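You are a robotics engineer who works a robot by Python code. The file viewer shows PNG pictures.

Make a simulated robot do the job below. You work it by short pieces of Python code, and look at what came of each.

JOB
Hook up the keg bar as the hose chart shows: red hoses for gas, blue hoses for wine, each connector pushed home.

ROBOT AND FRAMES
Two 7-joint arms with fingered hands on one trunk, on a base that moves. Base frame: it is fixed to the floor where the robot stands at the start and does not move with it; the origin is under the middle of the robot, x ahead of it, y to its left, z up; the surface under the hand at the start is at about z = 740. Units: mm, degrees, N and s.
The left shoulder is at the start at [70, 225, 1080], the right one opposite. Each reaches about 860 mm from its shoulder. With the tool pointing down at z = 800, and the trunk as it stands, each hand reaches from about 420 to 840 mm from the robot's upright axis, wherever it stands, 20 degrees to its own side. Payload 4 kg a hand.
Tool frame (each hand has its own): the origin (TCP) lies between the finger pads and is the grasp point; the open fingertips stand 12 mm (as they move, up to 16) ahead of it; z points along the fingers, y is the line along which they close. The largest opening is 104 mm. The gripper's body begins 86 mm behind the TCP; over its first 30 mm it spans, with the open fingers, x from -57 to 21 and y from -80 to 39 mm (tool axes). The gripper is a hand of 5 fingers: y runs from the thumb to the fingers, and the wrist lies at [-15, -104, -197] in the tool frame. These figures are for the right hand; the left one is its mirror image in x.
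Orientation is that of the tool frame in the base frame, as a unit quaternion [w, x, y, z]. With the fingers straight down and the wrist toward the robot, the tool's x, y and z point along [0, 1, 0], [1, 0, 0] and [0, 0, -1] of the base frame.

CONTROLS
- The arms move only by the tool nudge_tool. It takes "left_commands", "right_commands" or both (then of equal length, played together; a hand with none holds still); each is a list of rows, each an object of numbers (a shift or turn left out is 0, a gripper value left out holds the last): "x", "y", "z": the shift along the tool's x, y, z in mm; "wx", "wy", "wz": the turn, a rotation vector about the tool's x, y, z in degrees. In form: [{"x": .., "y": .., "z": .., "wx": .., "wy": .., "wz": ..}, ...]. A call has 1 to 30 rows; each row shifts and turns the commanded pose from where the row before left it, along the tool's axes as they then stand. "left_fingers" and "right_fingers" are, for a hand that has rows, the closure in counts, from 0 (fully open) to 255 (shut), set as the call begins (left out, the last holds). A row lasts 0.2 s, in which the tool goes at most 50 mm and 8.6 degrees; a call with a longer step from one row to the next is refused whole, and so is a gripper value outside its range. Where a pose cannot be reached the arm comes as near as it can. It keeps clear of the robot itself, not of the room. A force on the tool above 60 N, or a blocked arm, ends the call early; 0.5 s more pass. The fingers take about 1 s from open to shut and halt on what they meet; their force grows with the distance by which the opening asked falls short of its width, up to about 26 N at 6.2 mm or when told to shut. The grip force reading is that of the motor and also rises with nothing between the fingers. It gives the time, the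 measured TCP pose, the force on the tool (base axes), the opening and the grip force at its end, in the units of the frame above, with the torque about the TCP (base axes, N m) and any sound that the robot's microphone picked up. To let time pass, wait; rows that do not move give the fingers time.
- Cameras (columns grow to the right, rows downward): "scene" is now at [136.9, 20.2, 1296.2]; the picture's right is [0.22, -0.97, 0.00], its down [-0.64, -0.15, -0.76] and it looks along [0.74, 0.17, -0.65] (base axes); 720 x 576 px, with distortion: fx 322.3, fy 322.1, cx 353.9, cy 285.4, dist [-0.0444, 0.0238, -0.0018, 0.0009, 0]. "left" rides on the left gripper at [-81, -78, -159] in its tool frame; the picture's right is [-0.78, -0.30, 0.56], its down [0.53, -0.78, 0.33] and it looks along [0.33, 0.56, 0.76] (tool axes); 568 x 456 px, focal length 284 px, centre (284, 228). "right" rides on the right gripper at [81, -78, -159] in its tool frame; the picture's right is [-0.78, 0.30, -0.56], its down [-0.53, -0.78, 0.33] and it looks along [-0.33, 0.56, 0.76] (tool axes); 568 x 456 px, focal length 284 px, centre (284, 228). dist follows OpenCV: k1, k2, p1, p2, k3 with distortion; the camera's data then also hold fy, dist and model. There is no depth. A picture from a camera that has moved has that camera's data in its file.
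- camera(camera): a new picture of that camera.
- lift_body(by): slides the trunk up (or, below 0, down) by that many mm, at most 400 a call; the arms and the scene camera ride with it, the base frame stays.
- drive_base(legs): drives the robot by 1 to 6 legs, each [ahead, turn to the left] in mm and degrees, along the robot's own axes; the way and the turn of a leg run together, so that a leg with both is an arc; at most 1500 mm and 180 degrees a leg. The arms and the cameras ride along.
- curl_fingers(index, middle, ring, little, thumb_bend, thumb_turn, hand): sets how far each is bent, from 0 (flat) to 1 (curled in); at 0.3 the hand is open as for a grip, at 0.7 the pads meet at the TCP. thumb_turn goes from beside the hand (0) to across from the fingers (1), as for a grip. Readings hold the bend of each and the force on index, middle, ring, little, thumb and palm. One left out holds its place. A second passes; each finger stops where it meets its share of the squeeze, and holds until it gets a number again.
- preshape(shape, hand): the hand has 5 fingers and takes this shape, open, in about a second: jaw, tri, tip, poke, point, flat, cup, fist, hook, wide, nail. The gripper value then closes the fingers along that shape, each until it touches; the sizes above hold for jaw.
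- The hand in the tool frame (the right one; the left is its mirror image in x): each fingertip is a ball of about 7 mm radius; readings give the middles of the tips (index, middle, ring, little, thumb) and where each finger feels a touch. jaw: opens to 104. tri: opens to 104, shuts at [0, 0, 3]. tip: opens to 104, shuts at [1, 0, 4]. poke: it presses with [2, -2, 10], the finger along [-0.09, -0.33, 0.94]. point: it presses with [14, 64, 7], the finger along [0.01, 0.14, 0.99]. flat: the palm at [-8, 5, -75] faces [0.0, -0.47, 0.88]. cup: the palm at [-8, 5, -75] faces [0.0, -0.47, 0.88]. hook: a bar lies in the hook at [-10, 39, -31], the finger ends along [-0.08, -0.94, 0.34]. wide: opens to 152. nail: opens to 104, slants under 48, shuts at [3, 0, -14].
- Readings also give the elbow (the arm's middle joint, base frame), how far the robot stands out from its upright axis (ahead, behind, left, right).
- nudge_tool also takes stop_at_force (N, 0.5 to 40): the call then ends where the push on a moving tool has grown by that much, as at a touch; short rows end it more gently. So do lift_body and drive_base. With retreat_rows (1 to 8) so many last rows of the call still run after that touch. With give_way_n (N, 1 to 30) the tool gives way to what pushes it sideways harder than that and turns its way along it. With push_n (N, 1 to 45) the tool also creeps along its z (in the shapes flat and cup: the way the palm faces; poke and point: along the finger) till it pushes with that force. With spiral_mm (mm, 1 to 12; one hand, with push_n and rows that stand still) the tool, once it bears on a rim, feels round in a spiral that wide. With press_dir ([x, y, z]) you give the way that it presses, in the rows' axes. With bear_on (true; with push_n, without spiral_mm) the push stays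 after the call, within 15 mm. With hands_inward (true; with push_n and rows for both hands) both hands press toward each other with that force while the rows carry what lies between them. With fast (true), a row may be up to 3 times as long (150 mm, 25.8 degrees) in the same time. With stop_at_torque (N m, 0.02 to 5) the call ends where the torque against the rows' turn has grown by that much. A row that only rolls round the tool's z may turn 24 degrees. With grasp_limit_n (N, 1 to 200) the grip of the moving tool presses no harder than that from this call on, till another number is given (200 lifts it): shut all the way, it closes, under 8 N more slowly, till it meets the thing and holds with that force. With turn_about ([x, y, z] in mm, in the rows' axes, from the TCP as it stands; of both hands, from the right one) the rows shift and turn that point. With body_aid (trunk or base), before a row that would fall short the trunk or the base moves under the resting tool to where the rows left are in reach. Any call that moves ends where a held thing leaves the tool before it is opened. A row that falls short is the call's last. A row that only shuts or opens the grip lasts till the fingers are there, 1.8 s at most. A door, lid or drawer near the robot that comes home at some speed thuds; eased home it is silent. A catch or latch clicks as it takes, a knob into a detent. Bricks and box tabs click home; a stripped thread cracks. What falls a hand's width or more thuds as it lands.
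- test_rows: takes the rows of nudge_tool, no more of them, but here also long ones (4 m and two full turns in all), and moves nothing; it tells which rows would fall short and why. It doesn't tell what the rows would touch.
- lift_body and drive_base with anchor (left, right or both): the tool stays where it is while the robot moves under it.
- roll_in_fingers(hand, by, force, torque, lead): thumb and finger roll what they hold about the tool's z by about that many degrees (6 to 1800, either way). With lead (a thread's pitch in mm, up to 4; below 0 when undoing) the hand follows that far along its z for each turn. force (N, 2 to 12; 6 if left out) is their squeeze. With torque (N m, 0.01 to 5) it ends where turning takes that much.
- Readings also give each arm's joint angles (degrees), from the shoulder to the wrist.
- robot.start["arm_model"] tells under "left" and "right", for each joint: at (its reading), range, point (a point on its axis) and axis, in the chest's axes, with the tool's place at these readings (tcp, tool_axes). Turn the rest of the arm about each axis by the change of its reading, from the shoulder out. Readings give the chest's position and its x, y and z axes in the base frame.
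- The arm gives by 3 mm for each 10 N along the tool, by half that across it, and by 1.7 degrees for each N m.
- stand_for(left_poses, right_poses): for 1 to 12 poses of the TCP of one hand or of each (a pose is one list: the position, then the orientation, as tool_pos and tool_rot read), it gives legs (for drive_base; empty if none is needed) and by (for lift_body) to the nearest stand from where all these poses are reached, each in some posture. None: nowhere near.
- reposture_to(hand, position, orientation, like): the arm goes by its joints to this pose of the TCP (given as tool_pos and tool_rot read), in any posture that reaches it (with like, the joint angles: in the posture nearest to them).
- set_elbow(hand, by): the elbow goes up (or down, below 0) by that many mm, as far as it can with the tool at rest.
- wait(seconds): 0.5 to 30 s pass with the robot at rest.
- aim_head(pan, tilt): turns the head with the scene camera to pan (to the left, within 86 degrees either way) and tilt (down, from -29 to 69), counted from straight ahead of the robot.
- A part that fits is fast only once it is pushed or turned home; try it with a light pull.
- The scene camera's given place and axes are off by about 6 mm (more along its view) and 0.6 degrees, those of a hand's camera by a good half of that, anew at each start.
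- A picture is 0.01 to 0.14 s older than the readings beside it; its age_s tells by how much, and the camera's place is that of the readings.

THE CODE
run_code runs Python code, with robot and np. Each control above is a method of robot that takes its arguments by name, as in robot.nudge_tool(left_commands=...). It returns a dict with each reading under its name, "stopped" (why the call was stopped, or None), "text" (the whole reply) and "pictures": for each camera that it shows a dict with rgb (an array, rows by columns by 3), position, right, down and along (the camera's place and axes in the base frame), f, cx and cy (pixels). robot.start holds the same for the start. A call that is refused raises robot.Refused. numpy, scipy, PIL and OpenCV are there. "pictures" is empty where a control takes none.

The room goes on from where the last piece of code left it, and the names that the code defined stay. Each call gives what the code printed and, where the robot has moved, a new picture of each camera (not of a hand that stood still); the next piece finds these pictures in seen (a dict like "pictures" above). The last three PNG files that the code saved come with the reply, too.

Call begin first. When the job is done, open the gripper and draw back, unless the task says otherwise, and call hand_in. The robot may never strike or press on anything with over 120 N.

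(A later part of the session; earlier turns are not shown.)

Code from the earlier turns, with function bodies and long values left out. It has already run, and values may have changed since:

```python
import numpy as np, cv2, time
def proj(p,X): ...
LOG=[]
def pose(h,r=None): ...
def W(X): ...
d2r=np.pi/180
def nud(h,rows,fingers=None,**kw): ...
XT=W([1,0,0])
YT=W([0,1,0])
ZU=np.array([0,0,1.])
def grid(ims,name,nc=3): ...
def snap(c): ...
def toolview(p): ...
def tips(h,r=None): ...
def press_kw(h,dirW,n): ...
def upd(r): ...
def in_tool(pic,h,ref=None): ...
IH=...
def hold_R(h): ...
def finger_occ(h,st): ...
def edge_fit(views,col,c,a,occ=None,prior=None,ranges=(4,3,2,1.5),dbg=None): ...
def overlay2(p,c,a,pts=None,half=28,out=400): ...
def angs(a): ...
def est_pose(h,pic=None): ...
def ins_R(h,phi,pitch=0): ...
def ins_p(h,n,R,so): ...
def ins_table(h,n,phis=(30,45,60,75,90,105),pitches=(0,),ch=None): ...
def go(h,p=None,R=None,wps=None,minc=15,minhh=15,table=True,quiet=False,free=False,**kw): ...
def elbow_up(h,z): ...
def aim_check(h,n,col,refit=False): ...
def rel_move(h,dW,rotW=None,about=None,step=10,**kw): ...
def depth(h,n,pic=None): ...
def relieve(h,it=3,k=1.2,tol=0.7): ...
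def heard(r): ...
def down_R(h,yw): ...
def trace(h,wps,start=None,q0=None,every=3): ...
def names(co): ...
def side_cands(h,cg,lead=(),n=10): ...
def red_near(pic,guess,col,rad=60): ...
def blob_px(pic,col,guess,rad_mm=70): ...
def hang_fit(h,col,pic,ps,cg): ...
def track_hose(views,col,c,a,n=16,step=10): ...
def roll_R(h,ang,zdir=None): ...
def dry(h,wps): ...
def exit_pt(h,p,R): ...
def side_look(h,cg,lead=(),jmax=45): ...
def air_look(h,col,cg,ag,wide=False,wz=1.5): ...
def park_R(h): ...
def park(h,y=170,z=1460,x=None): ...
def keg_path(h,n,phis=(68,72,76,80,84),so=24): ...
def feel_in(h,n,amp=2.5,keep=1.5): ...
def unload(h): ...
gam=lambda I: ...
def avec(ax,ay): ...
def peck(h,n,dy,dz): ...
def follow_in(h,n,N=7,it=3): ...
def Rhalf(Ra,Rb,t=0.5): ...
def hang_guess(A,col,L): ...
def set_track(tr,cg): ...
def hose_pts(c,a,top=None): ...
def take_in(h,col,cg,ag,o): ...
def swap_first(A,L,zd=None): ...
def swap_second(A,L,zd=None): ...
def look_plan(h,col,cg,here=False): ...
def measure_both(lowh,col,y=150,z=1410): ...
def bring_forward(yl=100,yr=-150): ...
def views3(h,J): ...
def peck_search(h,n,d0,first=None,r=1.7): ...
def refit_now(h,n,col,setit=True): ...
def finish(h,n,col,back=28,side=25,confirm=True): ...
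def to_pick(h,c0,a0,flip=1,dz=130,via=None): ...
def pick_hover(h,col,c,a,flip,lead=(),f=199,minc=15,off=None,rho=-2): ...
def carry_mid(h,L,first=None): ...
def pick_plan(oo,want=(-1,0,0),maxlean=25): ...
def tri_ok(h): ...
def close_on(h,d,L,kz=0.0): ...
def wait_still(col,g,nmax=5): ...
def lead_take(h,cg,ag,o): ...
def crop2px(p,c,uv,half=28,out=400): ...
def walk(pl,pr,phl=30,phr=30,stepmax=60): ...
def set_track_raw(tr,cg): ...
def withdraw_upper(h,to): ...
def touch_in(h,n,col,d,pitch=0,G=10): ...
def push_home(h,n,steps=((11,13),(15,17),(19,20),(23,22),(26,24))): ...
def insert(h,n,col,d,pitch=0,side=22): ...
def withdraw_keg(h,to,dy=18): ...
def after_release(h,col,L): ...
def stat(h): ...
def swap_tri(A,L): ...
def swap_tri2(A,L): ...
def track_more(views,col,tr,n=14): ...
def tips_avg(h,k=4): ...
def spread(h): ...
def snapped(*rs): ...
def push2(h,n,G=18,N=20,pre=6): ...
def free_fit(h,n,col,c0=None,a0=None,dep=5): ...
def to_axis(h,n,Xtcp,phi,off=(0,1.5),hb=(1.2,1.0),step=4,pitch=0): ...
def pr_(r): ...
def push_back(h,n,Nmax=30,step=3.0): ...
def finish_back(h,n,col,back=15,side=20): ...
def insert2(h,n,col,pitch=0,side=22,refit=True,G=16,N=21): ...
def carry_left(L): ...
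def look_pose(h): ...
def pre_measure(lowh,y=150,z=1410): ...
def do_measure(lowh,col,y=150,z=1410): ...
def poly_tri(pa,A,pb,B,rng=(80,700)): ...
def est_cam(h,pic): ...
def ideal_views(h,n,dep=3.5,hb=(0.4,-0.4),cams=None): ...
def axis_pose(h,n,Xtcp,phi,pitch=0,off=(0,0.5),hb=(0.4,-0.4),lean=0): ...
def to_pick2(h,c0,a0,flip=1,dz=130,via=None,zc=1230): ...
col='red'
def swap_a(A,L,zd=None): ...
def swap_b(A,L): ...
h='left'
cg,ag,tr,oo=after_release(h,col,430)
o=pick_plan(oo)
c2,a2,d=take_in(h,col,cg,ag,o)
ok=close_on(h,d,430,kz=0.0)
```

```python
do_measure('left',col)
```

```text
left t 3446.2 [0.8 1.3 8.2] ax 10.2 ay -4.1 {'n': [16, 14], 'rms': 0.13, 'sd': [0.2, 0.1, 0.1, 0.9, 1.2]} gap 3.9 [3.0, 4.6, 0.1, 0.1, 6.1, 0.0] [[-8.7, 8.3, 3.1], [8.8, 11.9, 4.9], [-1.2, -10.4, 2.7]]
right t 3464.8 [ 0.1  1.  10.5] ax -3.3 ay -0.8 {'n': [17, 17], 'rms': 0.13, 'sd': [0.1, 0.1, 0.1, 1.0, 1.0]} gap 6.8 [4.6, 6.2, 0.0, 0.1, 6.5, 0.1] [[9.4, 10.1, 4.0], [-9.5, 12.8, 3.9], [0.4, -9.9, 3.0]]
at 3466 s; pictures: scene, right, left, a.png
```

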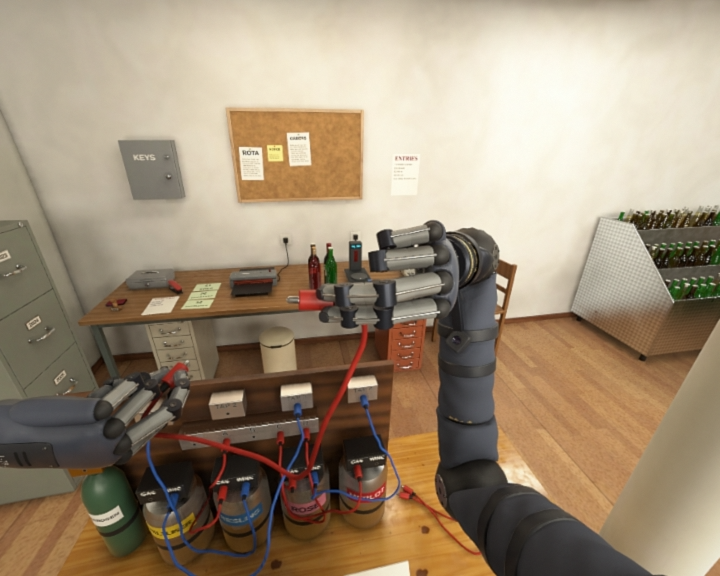

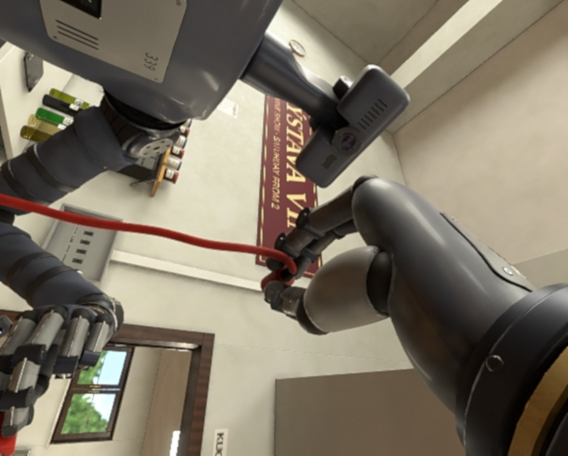

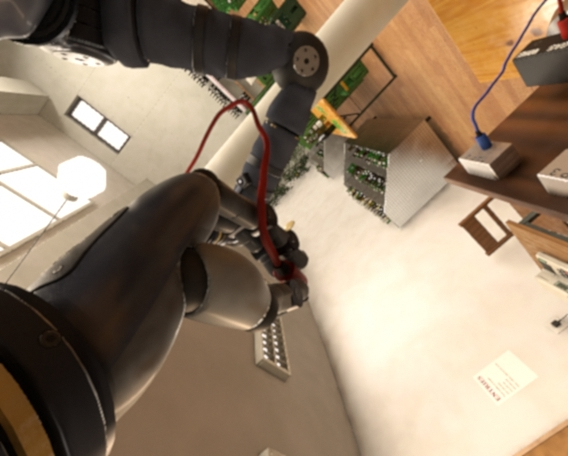

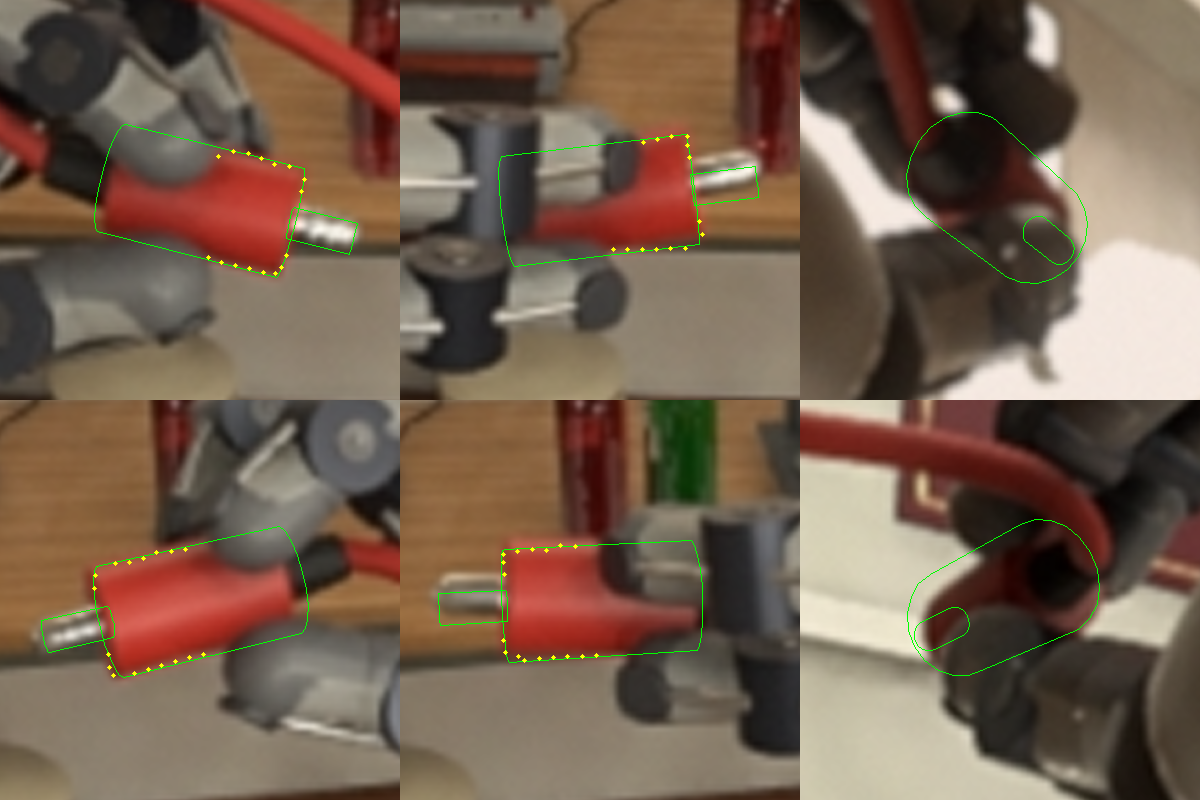

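```python
def refit_pins(h,col,logs,pins,w=1.2):
    MV=[in_tool(logs[1],h,logs[0]),in_tool(logs[3],h,logs[2])]; own=toolview(logs[2]); c,a=IH[h]
    px=[crop2px(v,c,uv) for v,uv in zip(MV,pins)]; dbg={}
    pri=lambda c_,a_: np.concatenate([(proj(v,c_+a_*22)-q)*w/0.3 for v,q in zip(MV,px)])
    c,a,inf=edge_fit(MV+[own],col,c,a,finger_occ(h,logs[2]['st']),prior=pri,dbg=dbg); IH[h]=(c,a); print(h,c,angs(a),inf)
    return [overlay2(v,c,a,dbg.get(i)) for i,v in enumerate(MV+[own])]
L8=LOG[-8:]
grid(refit_pins('left',col,L8[:4],[(355,238),(357,168)])+refit_pins('right',col,L8[4:],[(39,237),(37,192)]),'a.png')
```

```text
left [0.6 1.3 8.5] ax 13.1 ay -4.1 {'n': [16, 13], 'rms': 0.16, 'sd': [0.2, 0.1, 0.1, 0.6, 1.0]}
right [ 0.5  1.2 10.8] ax -8.1 ay -1.6 {'n': [16, 18], 'rms': 0.23, 'sd': [0.1, 0.1, 0.1, 0.7, 1.1]}
at 3466 s; pictures: a.png
```

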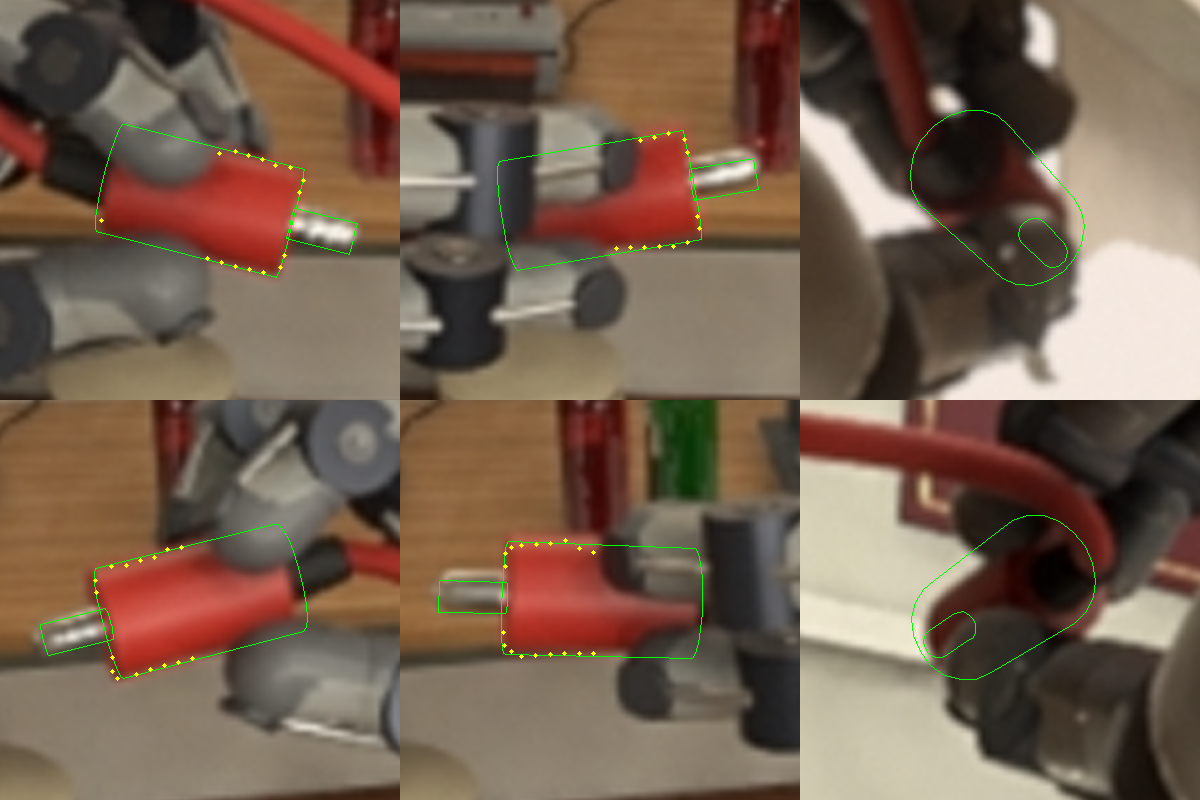

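```python
park('right',130,1450); bring_forward()
ins_table('right','B',phis=(30,45,60,75)); ins_table('left','Veg',phis=(45,60,68,76),pitches=(2,))
walk([655,340,1190],[680,122,1180],stepmax=70)
```

```text
Traceback (most recent call last):
  File "code361", line 1, in <module>
    park('right',130,1450); bring_forward()
    ~~~~^^^^^^^^^^^^^^^^^^
  File "code144", line 3, in park
    go(h,W([x,-sg(h)*y,z]),park_R(h),step=25,ang=7,quiet=True)
    ~~^^^^^^^^^^^^^^^^^^^^^^^^^^^^^^^^^^^^^^^^^^^^^^^^^^^^^^^^
  File "code80", line 16, in go
    raise RuntimeError('path refused: '+fmt(s)+' tether %.0f/%.0f | '%(td,tl)+t[:300])
RuntimeError: path refused: hand 348 plugs#28 arm 176 self 117 hh 188 jump 5 m 10 fail None q [35, 23, 28, 134, 90, -98, -106] tether 338/325 | every row is in reach
right fingertips at the last pose, as now bent (base frame): [[602.0, -17.0, 1438.0], [597.0, -12.0, 1455.0], [553.0, -67.0, 1474.0], [548.0, -70.0, 1487.0], [613.0, -31.0, 1451.0]]
at 3469 s; pictures: scene
```

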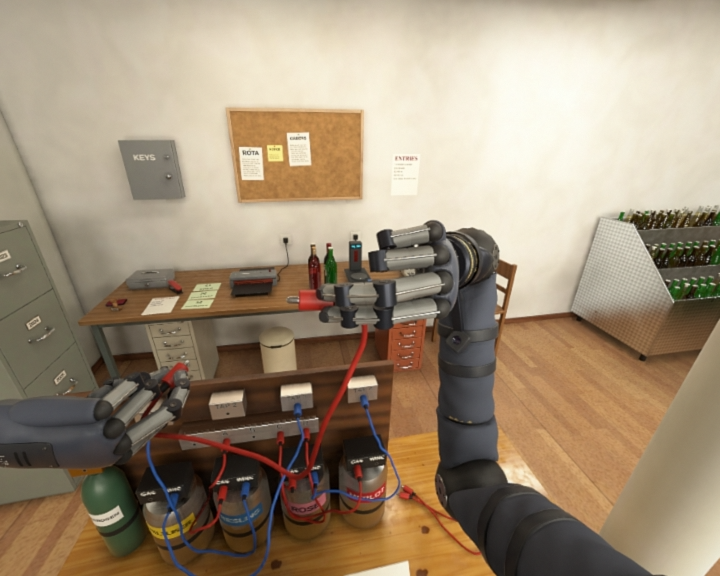

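```python
park('right',90,1450); bring_forward()
ins_table('right','B',phis=(30,45,60,75)); ins_table('left','Veg',phis=(45,60,68,76),pitches=(2,))
walk([655,340,1190],[680,122,1180],stepmax=55)
```

```text
left T [ 660.3  102.2 1380.7] F [-0.1  0.5  0.1] gap 4.5 ff [3.3, 5.7, 0.0, 0.0, 7.5, 0.1] q [70, 25, -54, 117, 49, -72, -73] elbT [ 377.7  414.9 1325.4]
right T [ 668.9 -149.8 1380.3] F [-0.5  0.3  0.1] gap 5.9 ff [3.4, 5.1, 0.0, 0.0, 6.4, 0.0] q [39, 68, -20, 138, 53, -64, -71] elbT [ 377.3 -476.7 1331. ]
left T [ 661.3  102.2 1290.1] F [ 0.2  1.  -0.2] gap 4.5 ff [3.5, 5.9, 0.0, 0.0, 7.4, 0.0] q [70, 25, -54, 117, 49, -71, -73] elbT [ 379.6  418.9 1239.5]
right T [ 669.7 -151.7 1289.4] F [-0.6 -0.1 -0.4] gap 5.9 ff [3.4, 5.3, 0.0, 0.1, 6.5, 0.0] q [40, 68, -20, 138, 53, -64, -71] elbT [ 373.1 -482.1 1241.5]
B right 30 0 {'manif': 11, 'heads': 15, 'chart': 16, 'plugs': 6} m 41 arm 62 self 110 [47, 19, -66, 89, -3, -49, -51]
B right 45 0 {'manif': 11, 'heads': 7, 'plugs': 11} m 37 arm 67 self 104 [49, 15, -66, 87, 2, -60, -66]
B right 60 0 {'manif': 11, 'heads': 1, 'plugs': 11} m 32 arm 67 self 95 [50, 10, -66, 83, 2, -70, -78]
B right 75 0 {'manif': 11, 'heads': -2, 'plugs': 15} m 25 arm 60 self 77 [48, 3, -61, 77, -4, -79, -93]
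Veg left 45 2 {'heads': 9, 'kegs': 16, 'plugs': 0} m 25 arm 98 self 117 [24, 28, -24, 86, 54, -49, -146]
Veg left 60 2 {'heads': 9, 'kegs': 15, 'plugs': 3} m 28 arm 77 self 108 [24, 26, -26, 89, 36, -53, -144]
Veg left 68 2 {'heads': 9, 'kegs': 14, 'plugs': 3} m 28 arm 66 self 102 [24, 24, -27, 90, 26, -56, -144]
Veg left 76 2 {'heads': 9, 'kegs': 13, 'chart': 33, 'plugs': 4} m 27 arm 54 self 95 [23, 22, -28, 91, 17, -58, -145]
at 3497 s; pictures: scene, right, left
```

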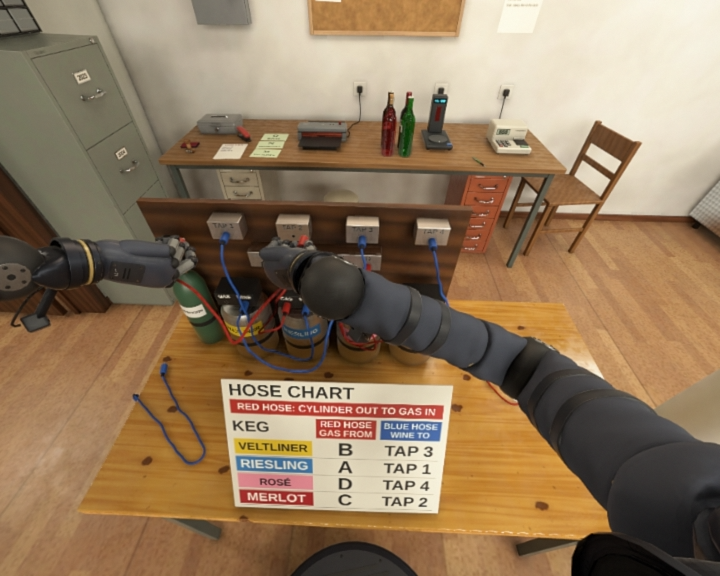

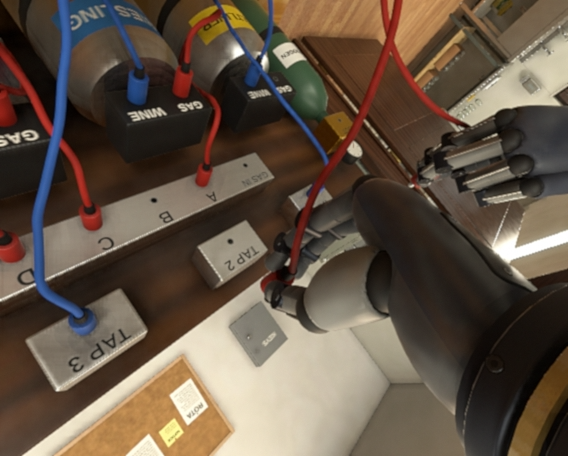

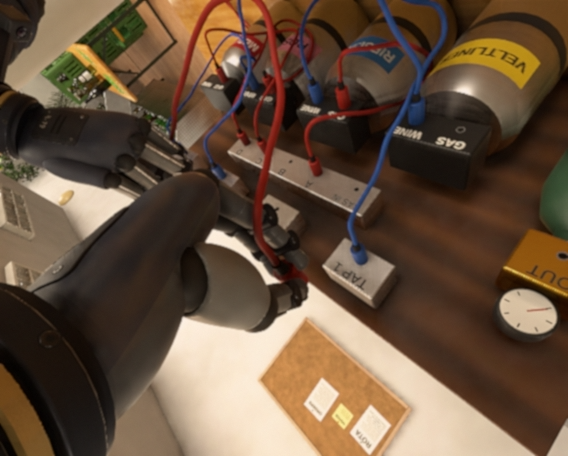

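```python
go('left',W([650,335,1140]),ins_R('left',35),quiet=True)
h='right';n='B';col='red'
R=ins_R(h,38); elbow_up(h,1170); wps=[(ins_p(h,n,R,60)+ZU*50,R),(ins_p(h,n,R,36)+ZU*10,R),(ins_p(h,n,R,26),R)]; dry(h,wps)
r=go(h,wps=wps,minc=8,step=10,stop_at_force=3.5)
d,J=aim_check(h,n,col); views3(h,J)
```

```text
right T [ 680.4  122.9 1179.9] F [-0.7 -0.4  0.3] gap 5.8 ff [3.5, 5.2, 0.1, 0.0, 6.4, 0.0] q [57, 20, -66, 115, 8, -77, -52] elbT [ 497.5 -242.4 1162.3]
right [705, 122, 1089] hand 60 plugs#24 arm 85 self 116 hh 93 jump 3 m 31 fail None q [50, 19, -69, 104, 2, -69, -57]
right [729, 122, 1049] hand 30 plugs#24 arm 71 self 111 hh 101 jump 4 m 42 fail None q [48, 19, -69, 97, -1, -61, -56]
right [739, 122, 1039] hand 18 heads#30 arm 66 self 110 hh 116 jump 3 m 41 fail None q [48, 18, -69, 94, -1, -59, -56]
right T [ 740.4  121.6 1039.1] F [0.3 1.  0.4] gap 5.8 ff [3.8, 5.6, 0.1, 0.0, 6.3, 0.0] q [50, 19, -73, 94, 0, -59, -53] elbT [ 479.6 -239.3 1131.1]
own refit dc [-1.9 -0.3 -0.1] ax -8.6 ay -1.8 (was ax -8.1 ay -1.6) {'n': [10], 'rms': 0.06, 'sd': [0.2, 0.2, 0.4, 0.7, 0.7]}
hole score 0.98 seen offset (right,up) -1.1 0.9 | tip->hole T [24.9  1.9 -0.1] | axis yaw 0.1 pitch up 0.3
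at 3506 s; pictures: scene, right, left, a.png
```

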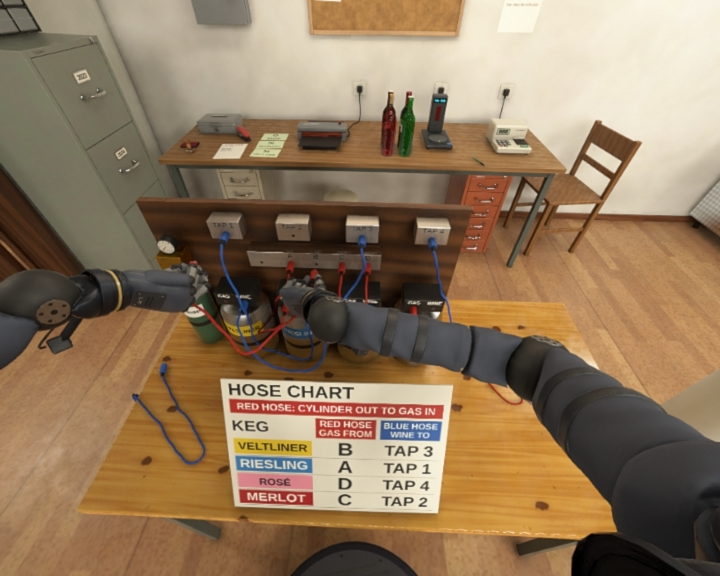

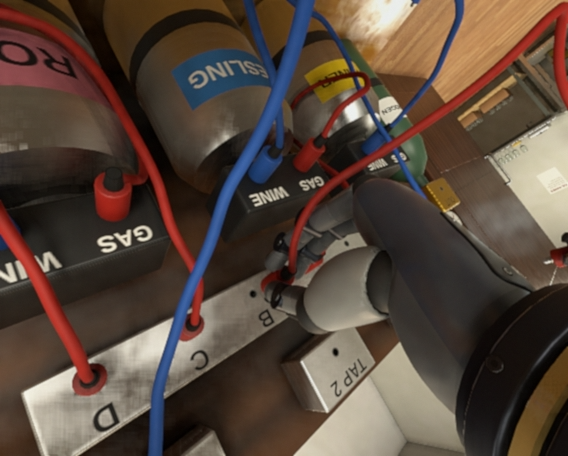

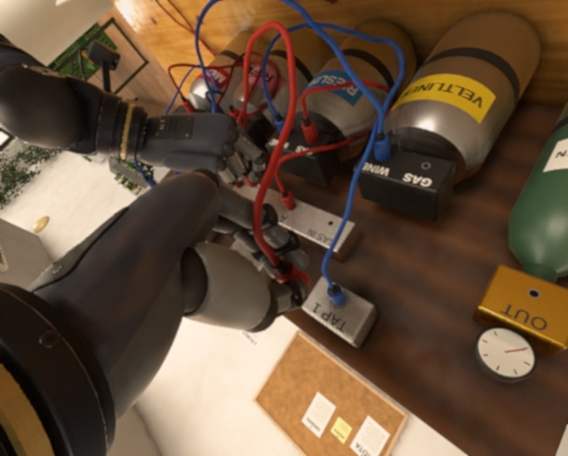

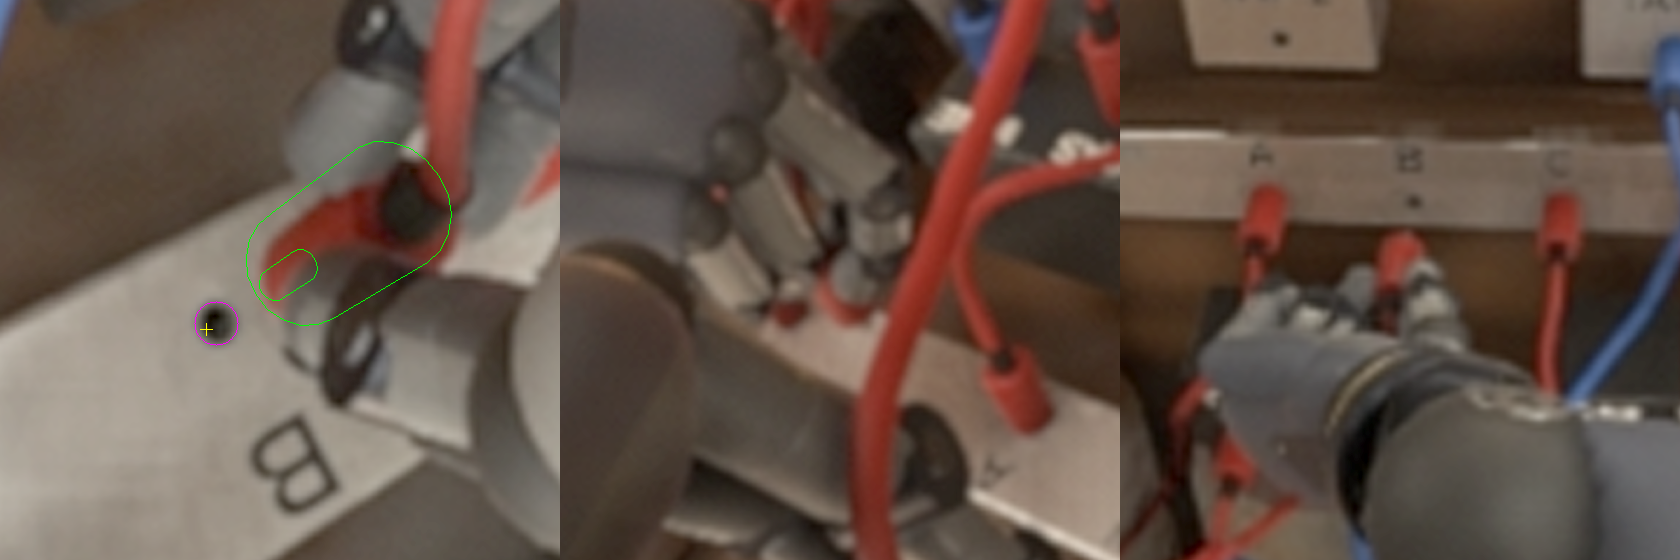

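```python
nud(h,[{}]*4,fingers=255,grasp_limit_n=10)
d,J1=aim_check(h,n,col,refit=True); d,J2=aim_check(h,n,col,refit=True); print(IH[h][0],angs(IH[h][1]),tips(h)[[0,1,4]].tolist())
p,R=est_pose(h); ps=snap('scene'); grid([J1,J2,gam(overlay2(ps,p+R@IH[h][0],R@IH[h][1],None,30,560))],'a.png')
```

```text
own refit dc [-2.1 -0.6 -0.1] ax -8.6 ay -1.9 (was ax -8.1 ay -1.6) {'n': [10], 'rms': 0.09, 'sd': [0.2, 0.3, 0.4, 0.7, 0.7]}
hole score 0.98 seen offset (right,up) -1.1 0.9 | tip->hole T [24.6  1.1 -2.4] | axis yaw 0.2 pitch up 0.8
own refit dc [-0.  -0.1  0.1] ax -9.2 ay -1.9 (was ax -8.6 ay -1.9) {'n': [11], 'rms': 0.06, 'sd': [0.2, 0.2, 0.3, 0.7, 0.7]}
hole score 0.98 seen offset (right,up) -1.4 0.9 | tip->hole T [24.5  1.3 -2.7] | axis yaw 0.5 pitch up 1.3
[-1.7  0.5 10.8] ax -9.2 ay -1.9 [[8.8, 8.9, 3.7], [-9.4, 12.2, 3.7], [1.5, -9.5, 3.4]]
at 3508 s; pictures: scene, a.png
```

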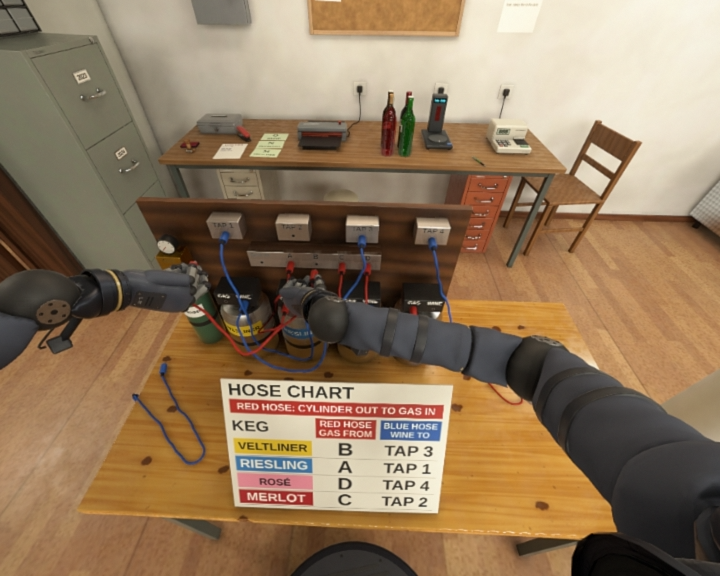

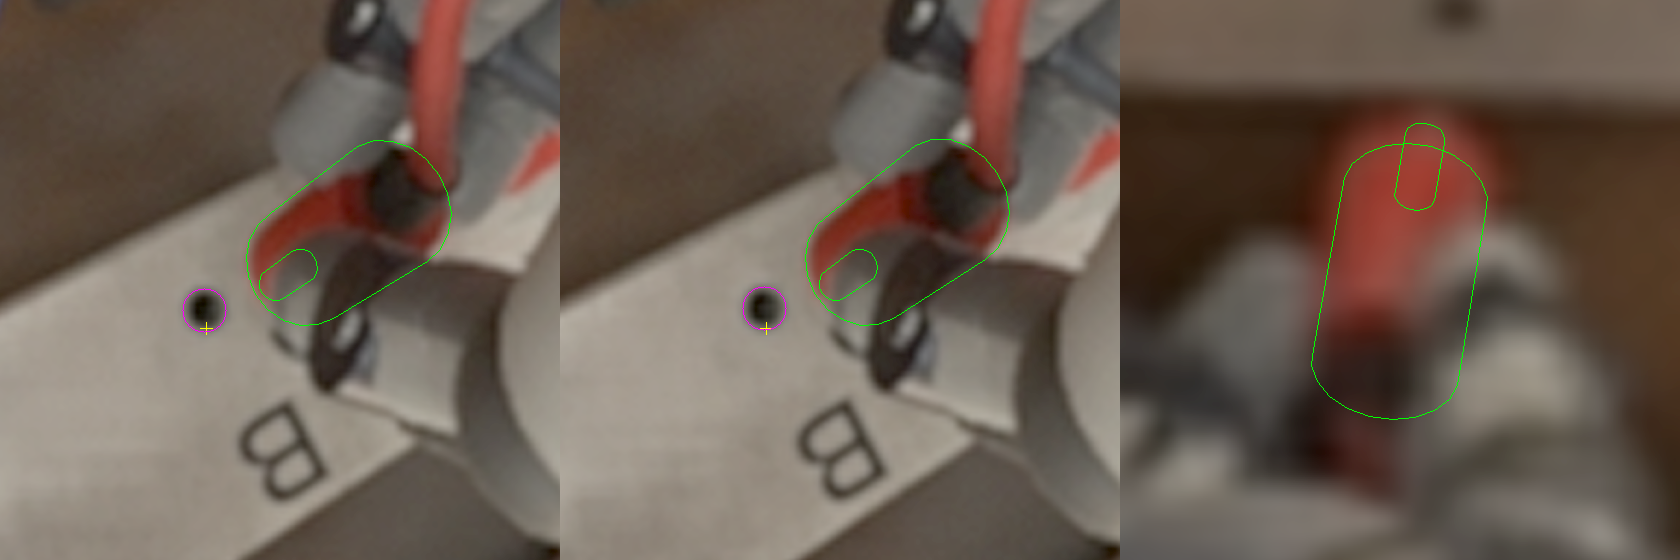

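```python
ok,dd=insert2(h,n,col,0,side=12,refit=False)
```

```text
own refit dc [ 0. -0.  0.] ax -9.6 ay -2.0 (was ax -9.2 ay -1.9) {'n': [11], 'rms': 0.03, 'sd': [0.2, 0.2, 0.3, 0.7, 0.7]}
hole score 0.98 seen offset (right,up) -1.4 0.9 | tip->hole T [24.5  1.3 -2.7] | axis yaw 0.5 pitch up 1.3
own refit dc [0.  0.1 0. ] ax -9.5 ay -1.9 (was ax -9.2 ay -1.9) {'n': [11], 'rms': 0.02, 'sd': [0.2, 0.2, 0.3, 0.7, 0.7]}
hole score 0.86 seen offset (right,up) -0.9 -0.1 | tip->hole T [12.3 -0.5 -0.8] | axis yaw -0.1 pitch up -0.1
STOPPED: stopped in row 6 (right hand): the force on the tool changed by as much as was asked; the commanded pose now l
B tip rel hole [ 0.6  1.1 -0.3] F [-4.8 -0.3  0.1] gap 5.3 [6.7, 8.0, 0.0, 0.1, 11.0, 0.0]
snap False
refit [-1.6 -0.  11.1] ax -10.2 ay -2.2 {'n': [11], 'rms': 0.04, 'sd': [0.3, 0.4, 0.6, 1.6, 1.0]} | axis yaw,pitch [0.4 0.9] tip [1.4 1.5 0.9]
at 3515 s; pictures: scene, right, a.png
```

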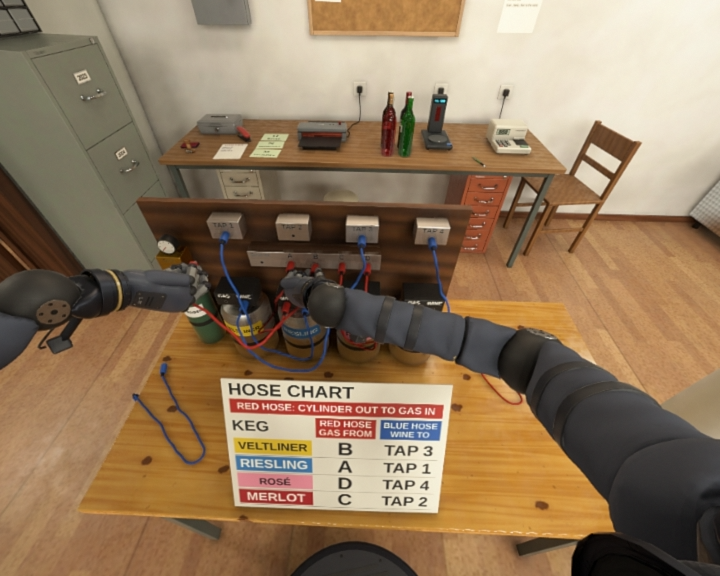

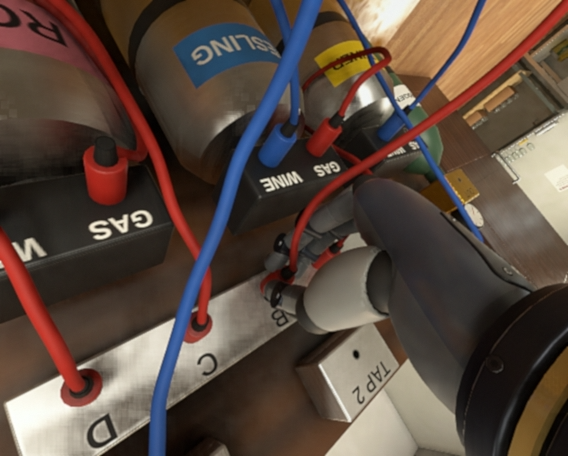

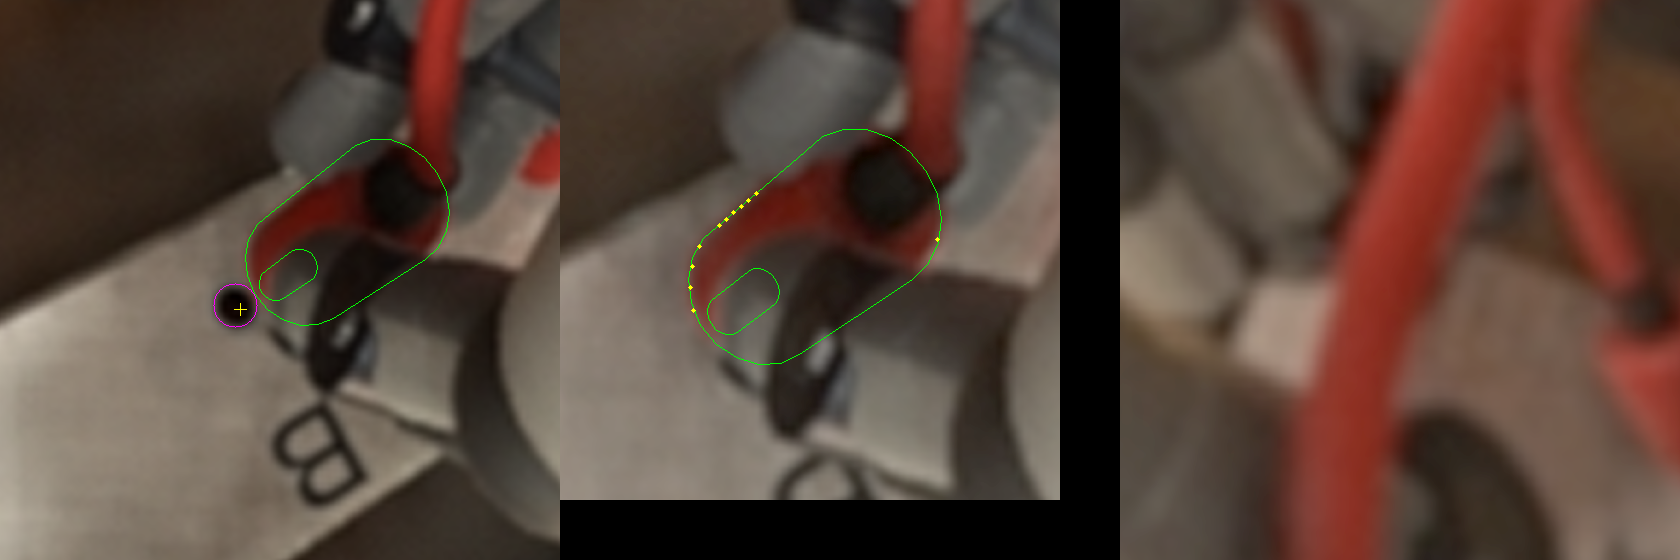

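```python
feel_in(h,n,amp=2.2); relieve(h,2); dd=follow_in(h,n,N=6.5)
grid(ideal_views(h,n,3.5,hb=(1.0,0.4),cams=['right','scene']),'a.png')
```

```text
base [-2.7 -0.9 -0.2]
[-2.8 -1.8 -0.1] [-2.3  0.9 -0.9]
[-2.7 -0.3 -1.5] [-0.7 -1.1  1.6]
B tip rel hole [ 1.9  1.2 -0.7] F [-5.8 -0.3 -1.1] gap 5.3 [6.7, 8.3, 0.1, 0.1, 10.7, 0.0]
B tip rel hole [ 2.   1.2 -0.8] F [-6.1 -1.4  0.1] gap 5.4 [6.9, 8.4, 0.0, 0.1, 11.0, 0.1]
B tip rel hole [ 2.1  1.3 -0.7] F [-5.6 -0.5  0.6] gap 5.4 [6.6, 8.5, 0.0, 0.0, 11.0, 0.1]
at 3532 s; pictures: scene, a.png
```

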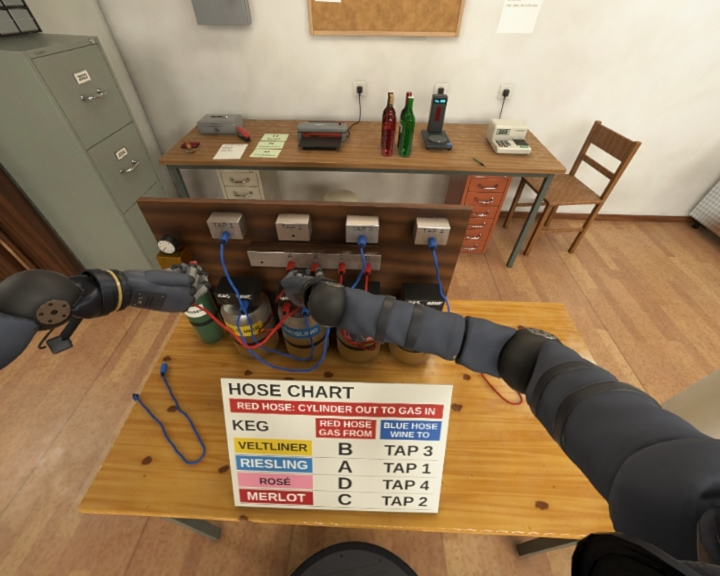

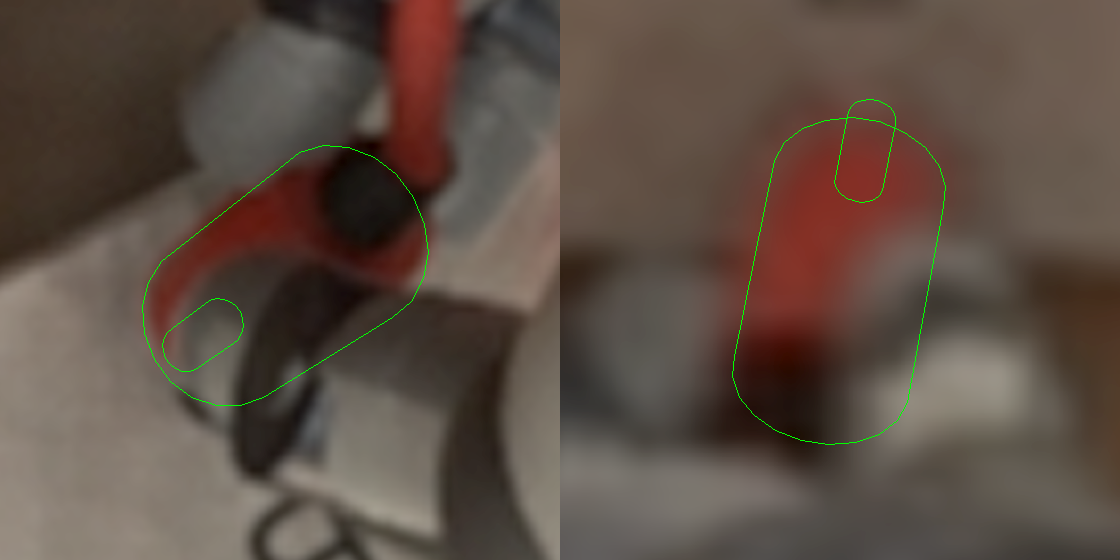

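```python
def wiggle_in(h,n,N=5,amp=1.5):
    R=pose(h)[1]; rows=[]
    for dy,dz in [(1,0),(-1,1),(-1,-1),(1,-1),(1,1),(-1,0)]:
        v=R.T@W([0,dy*amp,dz*amp]); rows+=[dict(x=float(v[0]/2),y=float(v[1]/2),z=float(v[2]/2))]*2
    r=nud(h,rows+[{}]*2,**press_kw(h,XT,N)); print(heard(r)); return depth(h,n)
dd=wiggle_in(h,n,5.5,1.8); relieve(h,2); dd=follow_in(h,n,N=8,it=2)
grid(ideal_views(h,n,3.5,hb=(1.0,0.4),cams=['right','scene']),'a.png')
```

```text
[]
B tip rel hole [ 2.4  1.1 -1.2] F [-6.2 -0.7  0.2] gap 5.4 [6.8, 8.6, 0.0, 0.0, 10.8, 0.0]
B tip rel hole [ 2.9  1.5 -1.2] F [-7.1 -0.9 -0.7] gap 5.6 [7.0, 8.7, 0.0, 0.1, 11.5, 0.0]
B tip rel hole [ 3.   1.5 -1.1] F [-6.3 -0.5 -0.6] gap 5.6 [6.9, 9.1, 0.0, 0.0, 11.4, 0.0]
at 3540 s; pictures: scene, a.png
```

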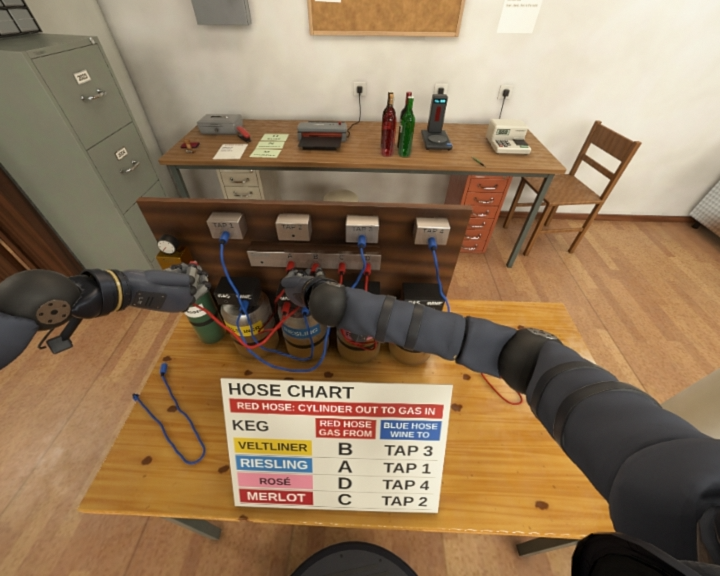

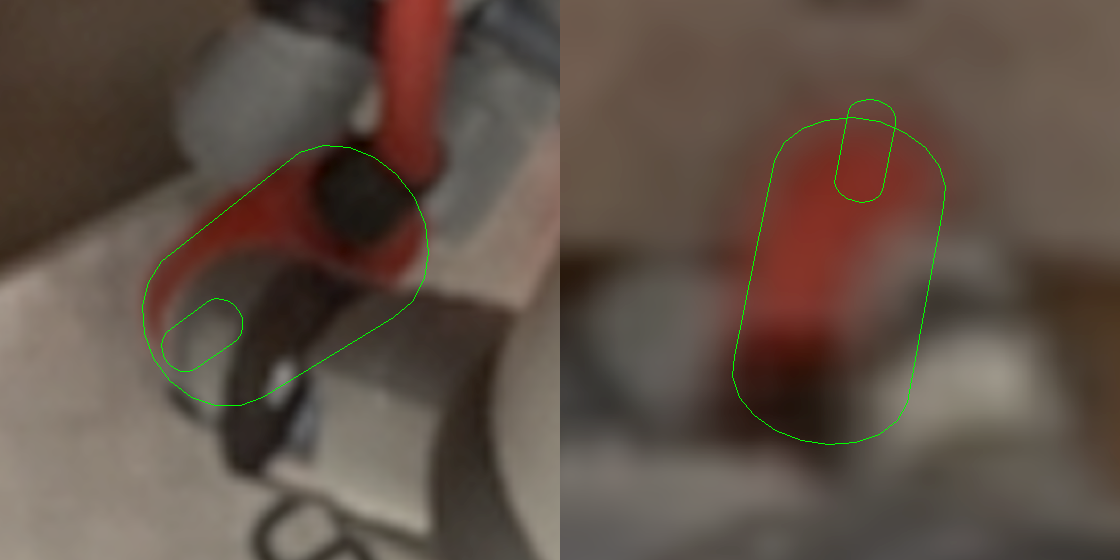

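```python
ok=push2(h,n,G=16,N=21); print(ok)
if ok: nud(h,[{}],fingers=255,grasp_limit_n=12); finish(h,n,col,24,12,confirm=False)
else: grid(ideal_views(h,n,4.5,hb=(1.0,0.4),cams=['right','scene']),'a.png')
```

```text
B tip rel hole [ 3.5  0.5 -0.3] F [-5.3  0.7 -0.3] gap 5.7 [8.3, 11.4, 0.0, 0.1, 15.5, 0.0]
spread 18.9
B tip rel hole [ 3.8  1.3 -1.1] F [-11.2  -1.6  -0.8] gap 5.7 [8.6, 10.7, 0.0, 0.1, 17.3, 0.0]
  spread 18.9 [[8.8, 8.9, 3.7], [-10.1, 12.6, 4.0], [2.1, -9.5, 2.8]]
B tip rel hole [ 4.5  1.6 -1. ] F [-18.2  -1.5   0.2] gap 5.8 [9.1, 11.6, 0.0, 0.0, 19.8, 0.1]
  spread 18.9 [[8.8, 8.9, 3.7], [-10.1, 12.6, 4.0], [1.9, -8.9, 1.8]]
B tip rel hole [ 3.6 -0.1 -1.9] F [-7.9  1.1  0.2] gap 5.0 [7.5, 11.0, 0.0, 0.0, 13.8, 0.1]
False
at 3555 s; pictures: scene, a.png
```

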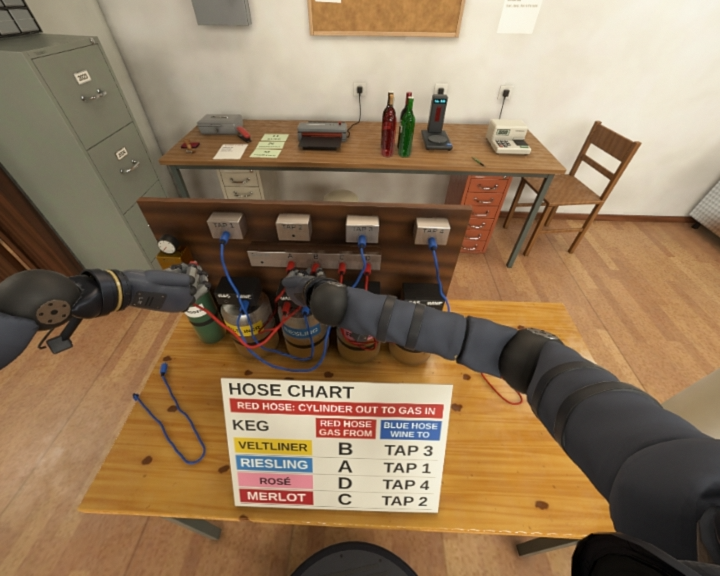

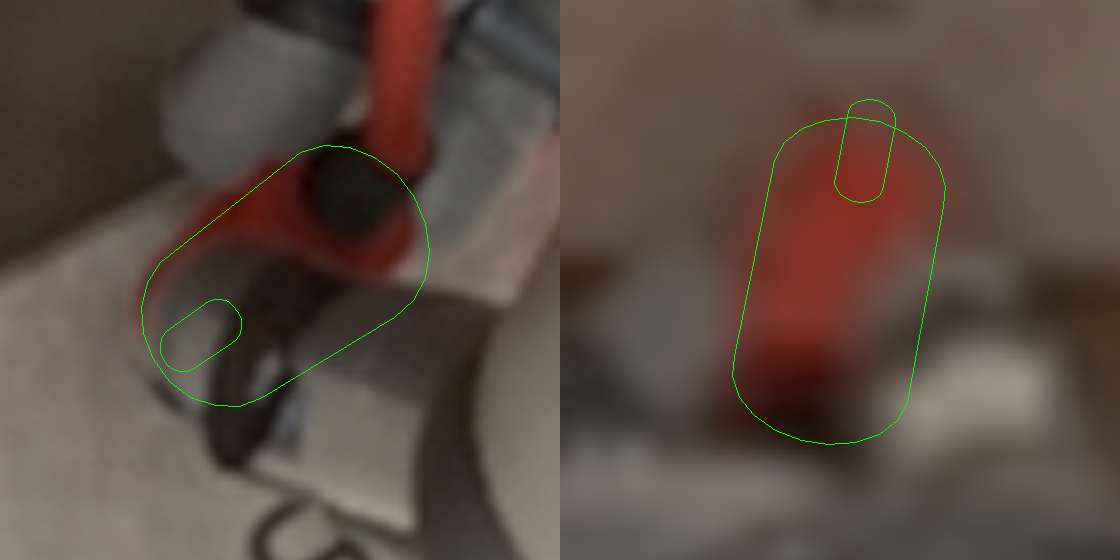

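```python
nud(h,[{}]*2,fingers=255,grasp_limit_n=9)
rel_move(h,W([0,0.5,0.5]),YT*3.0*d2r+ZU*(-1.0)*d2r); r=nud(h,[{}]*5,**press_kw(h,XT,7)); depth(h,n); relieve(h,2,tol=0.5)
dd=wiggle_in(h,n,7,1.2); relieve(h,2,tol=0.5)
grid(ideal_views(h,n,4.5,hb=(1.0,0.4),cams=['right','scene']),'a.png'); print(tips(h)[[0,1,4]].tolist())
```

```text
B tip rel hole [ 4.3  0.7 -1.4] F [-7.8 -0.1  0.2] gap 5.2 [7.4, 11.5, 0.0, 0.1, 11.3, 0.1]
[]
B tip rel hole [ 4.6  0.4 -1.2] F [-7.   1.   0.4] gap 5.1 [7.2, 11.1, 0.0, 0.0, 10.9, 0.1]
[[10.2, 9.8, 3.8], [-7.9, 12.4, 4.2], [1.9, -9.6, 3.4]]
at 3563 s; pictures: scene, right, a.png
```

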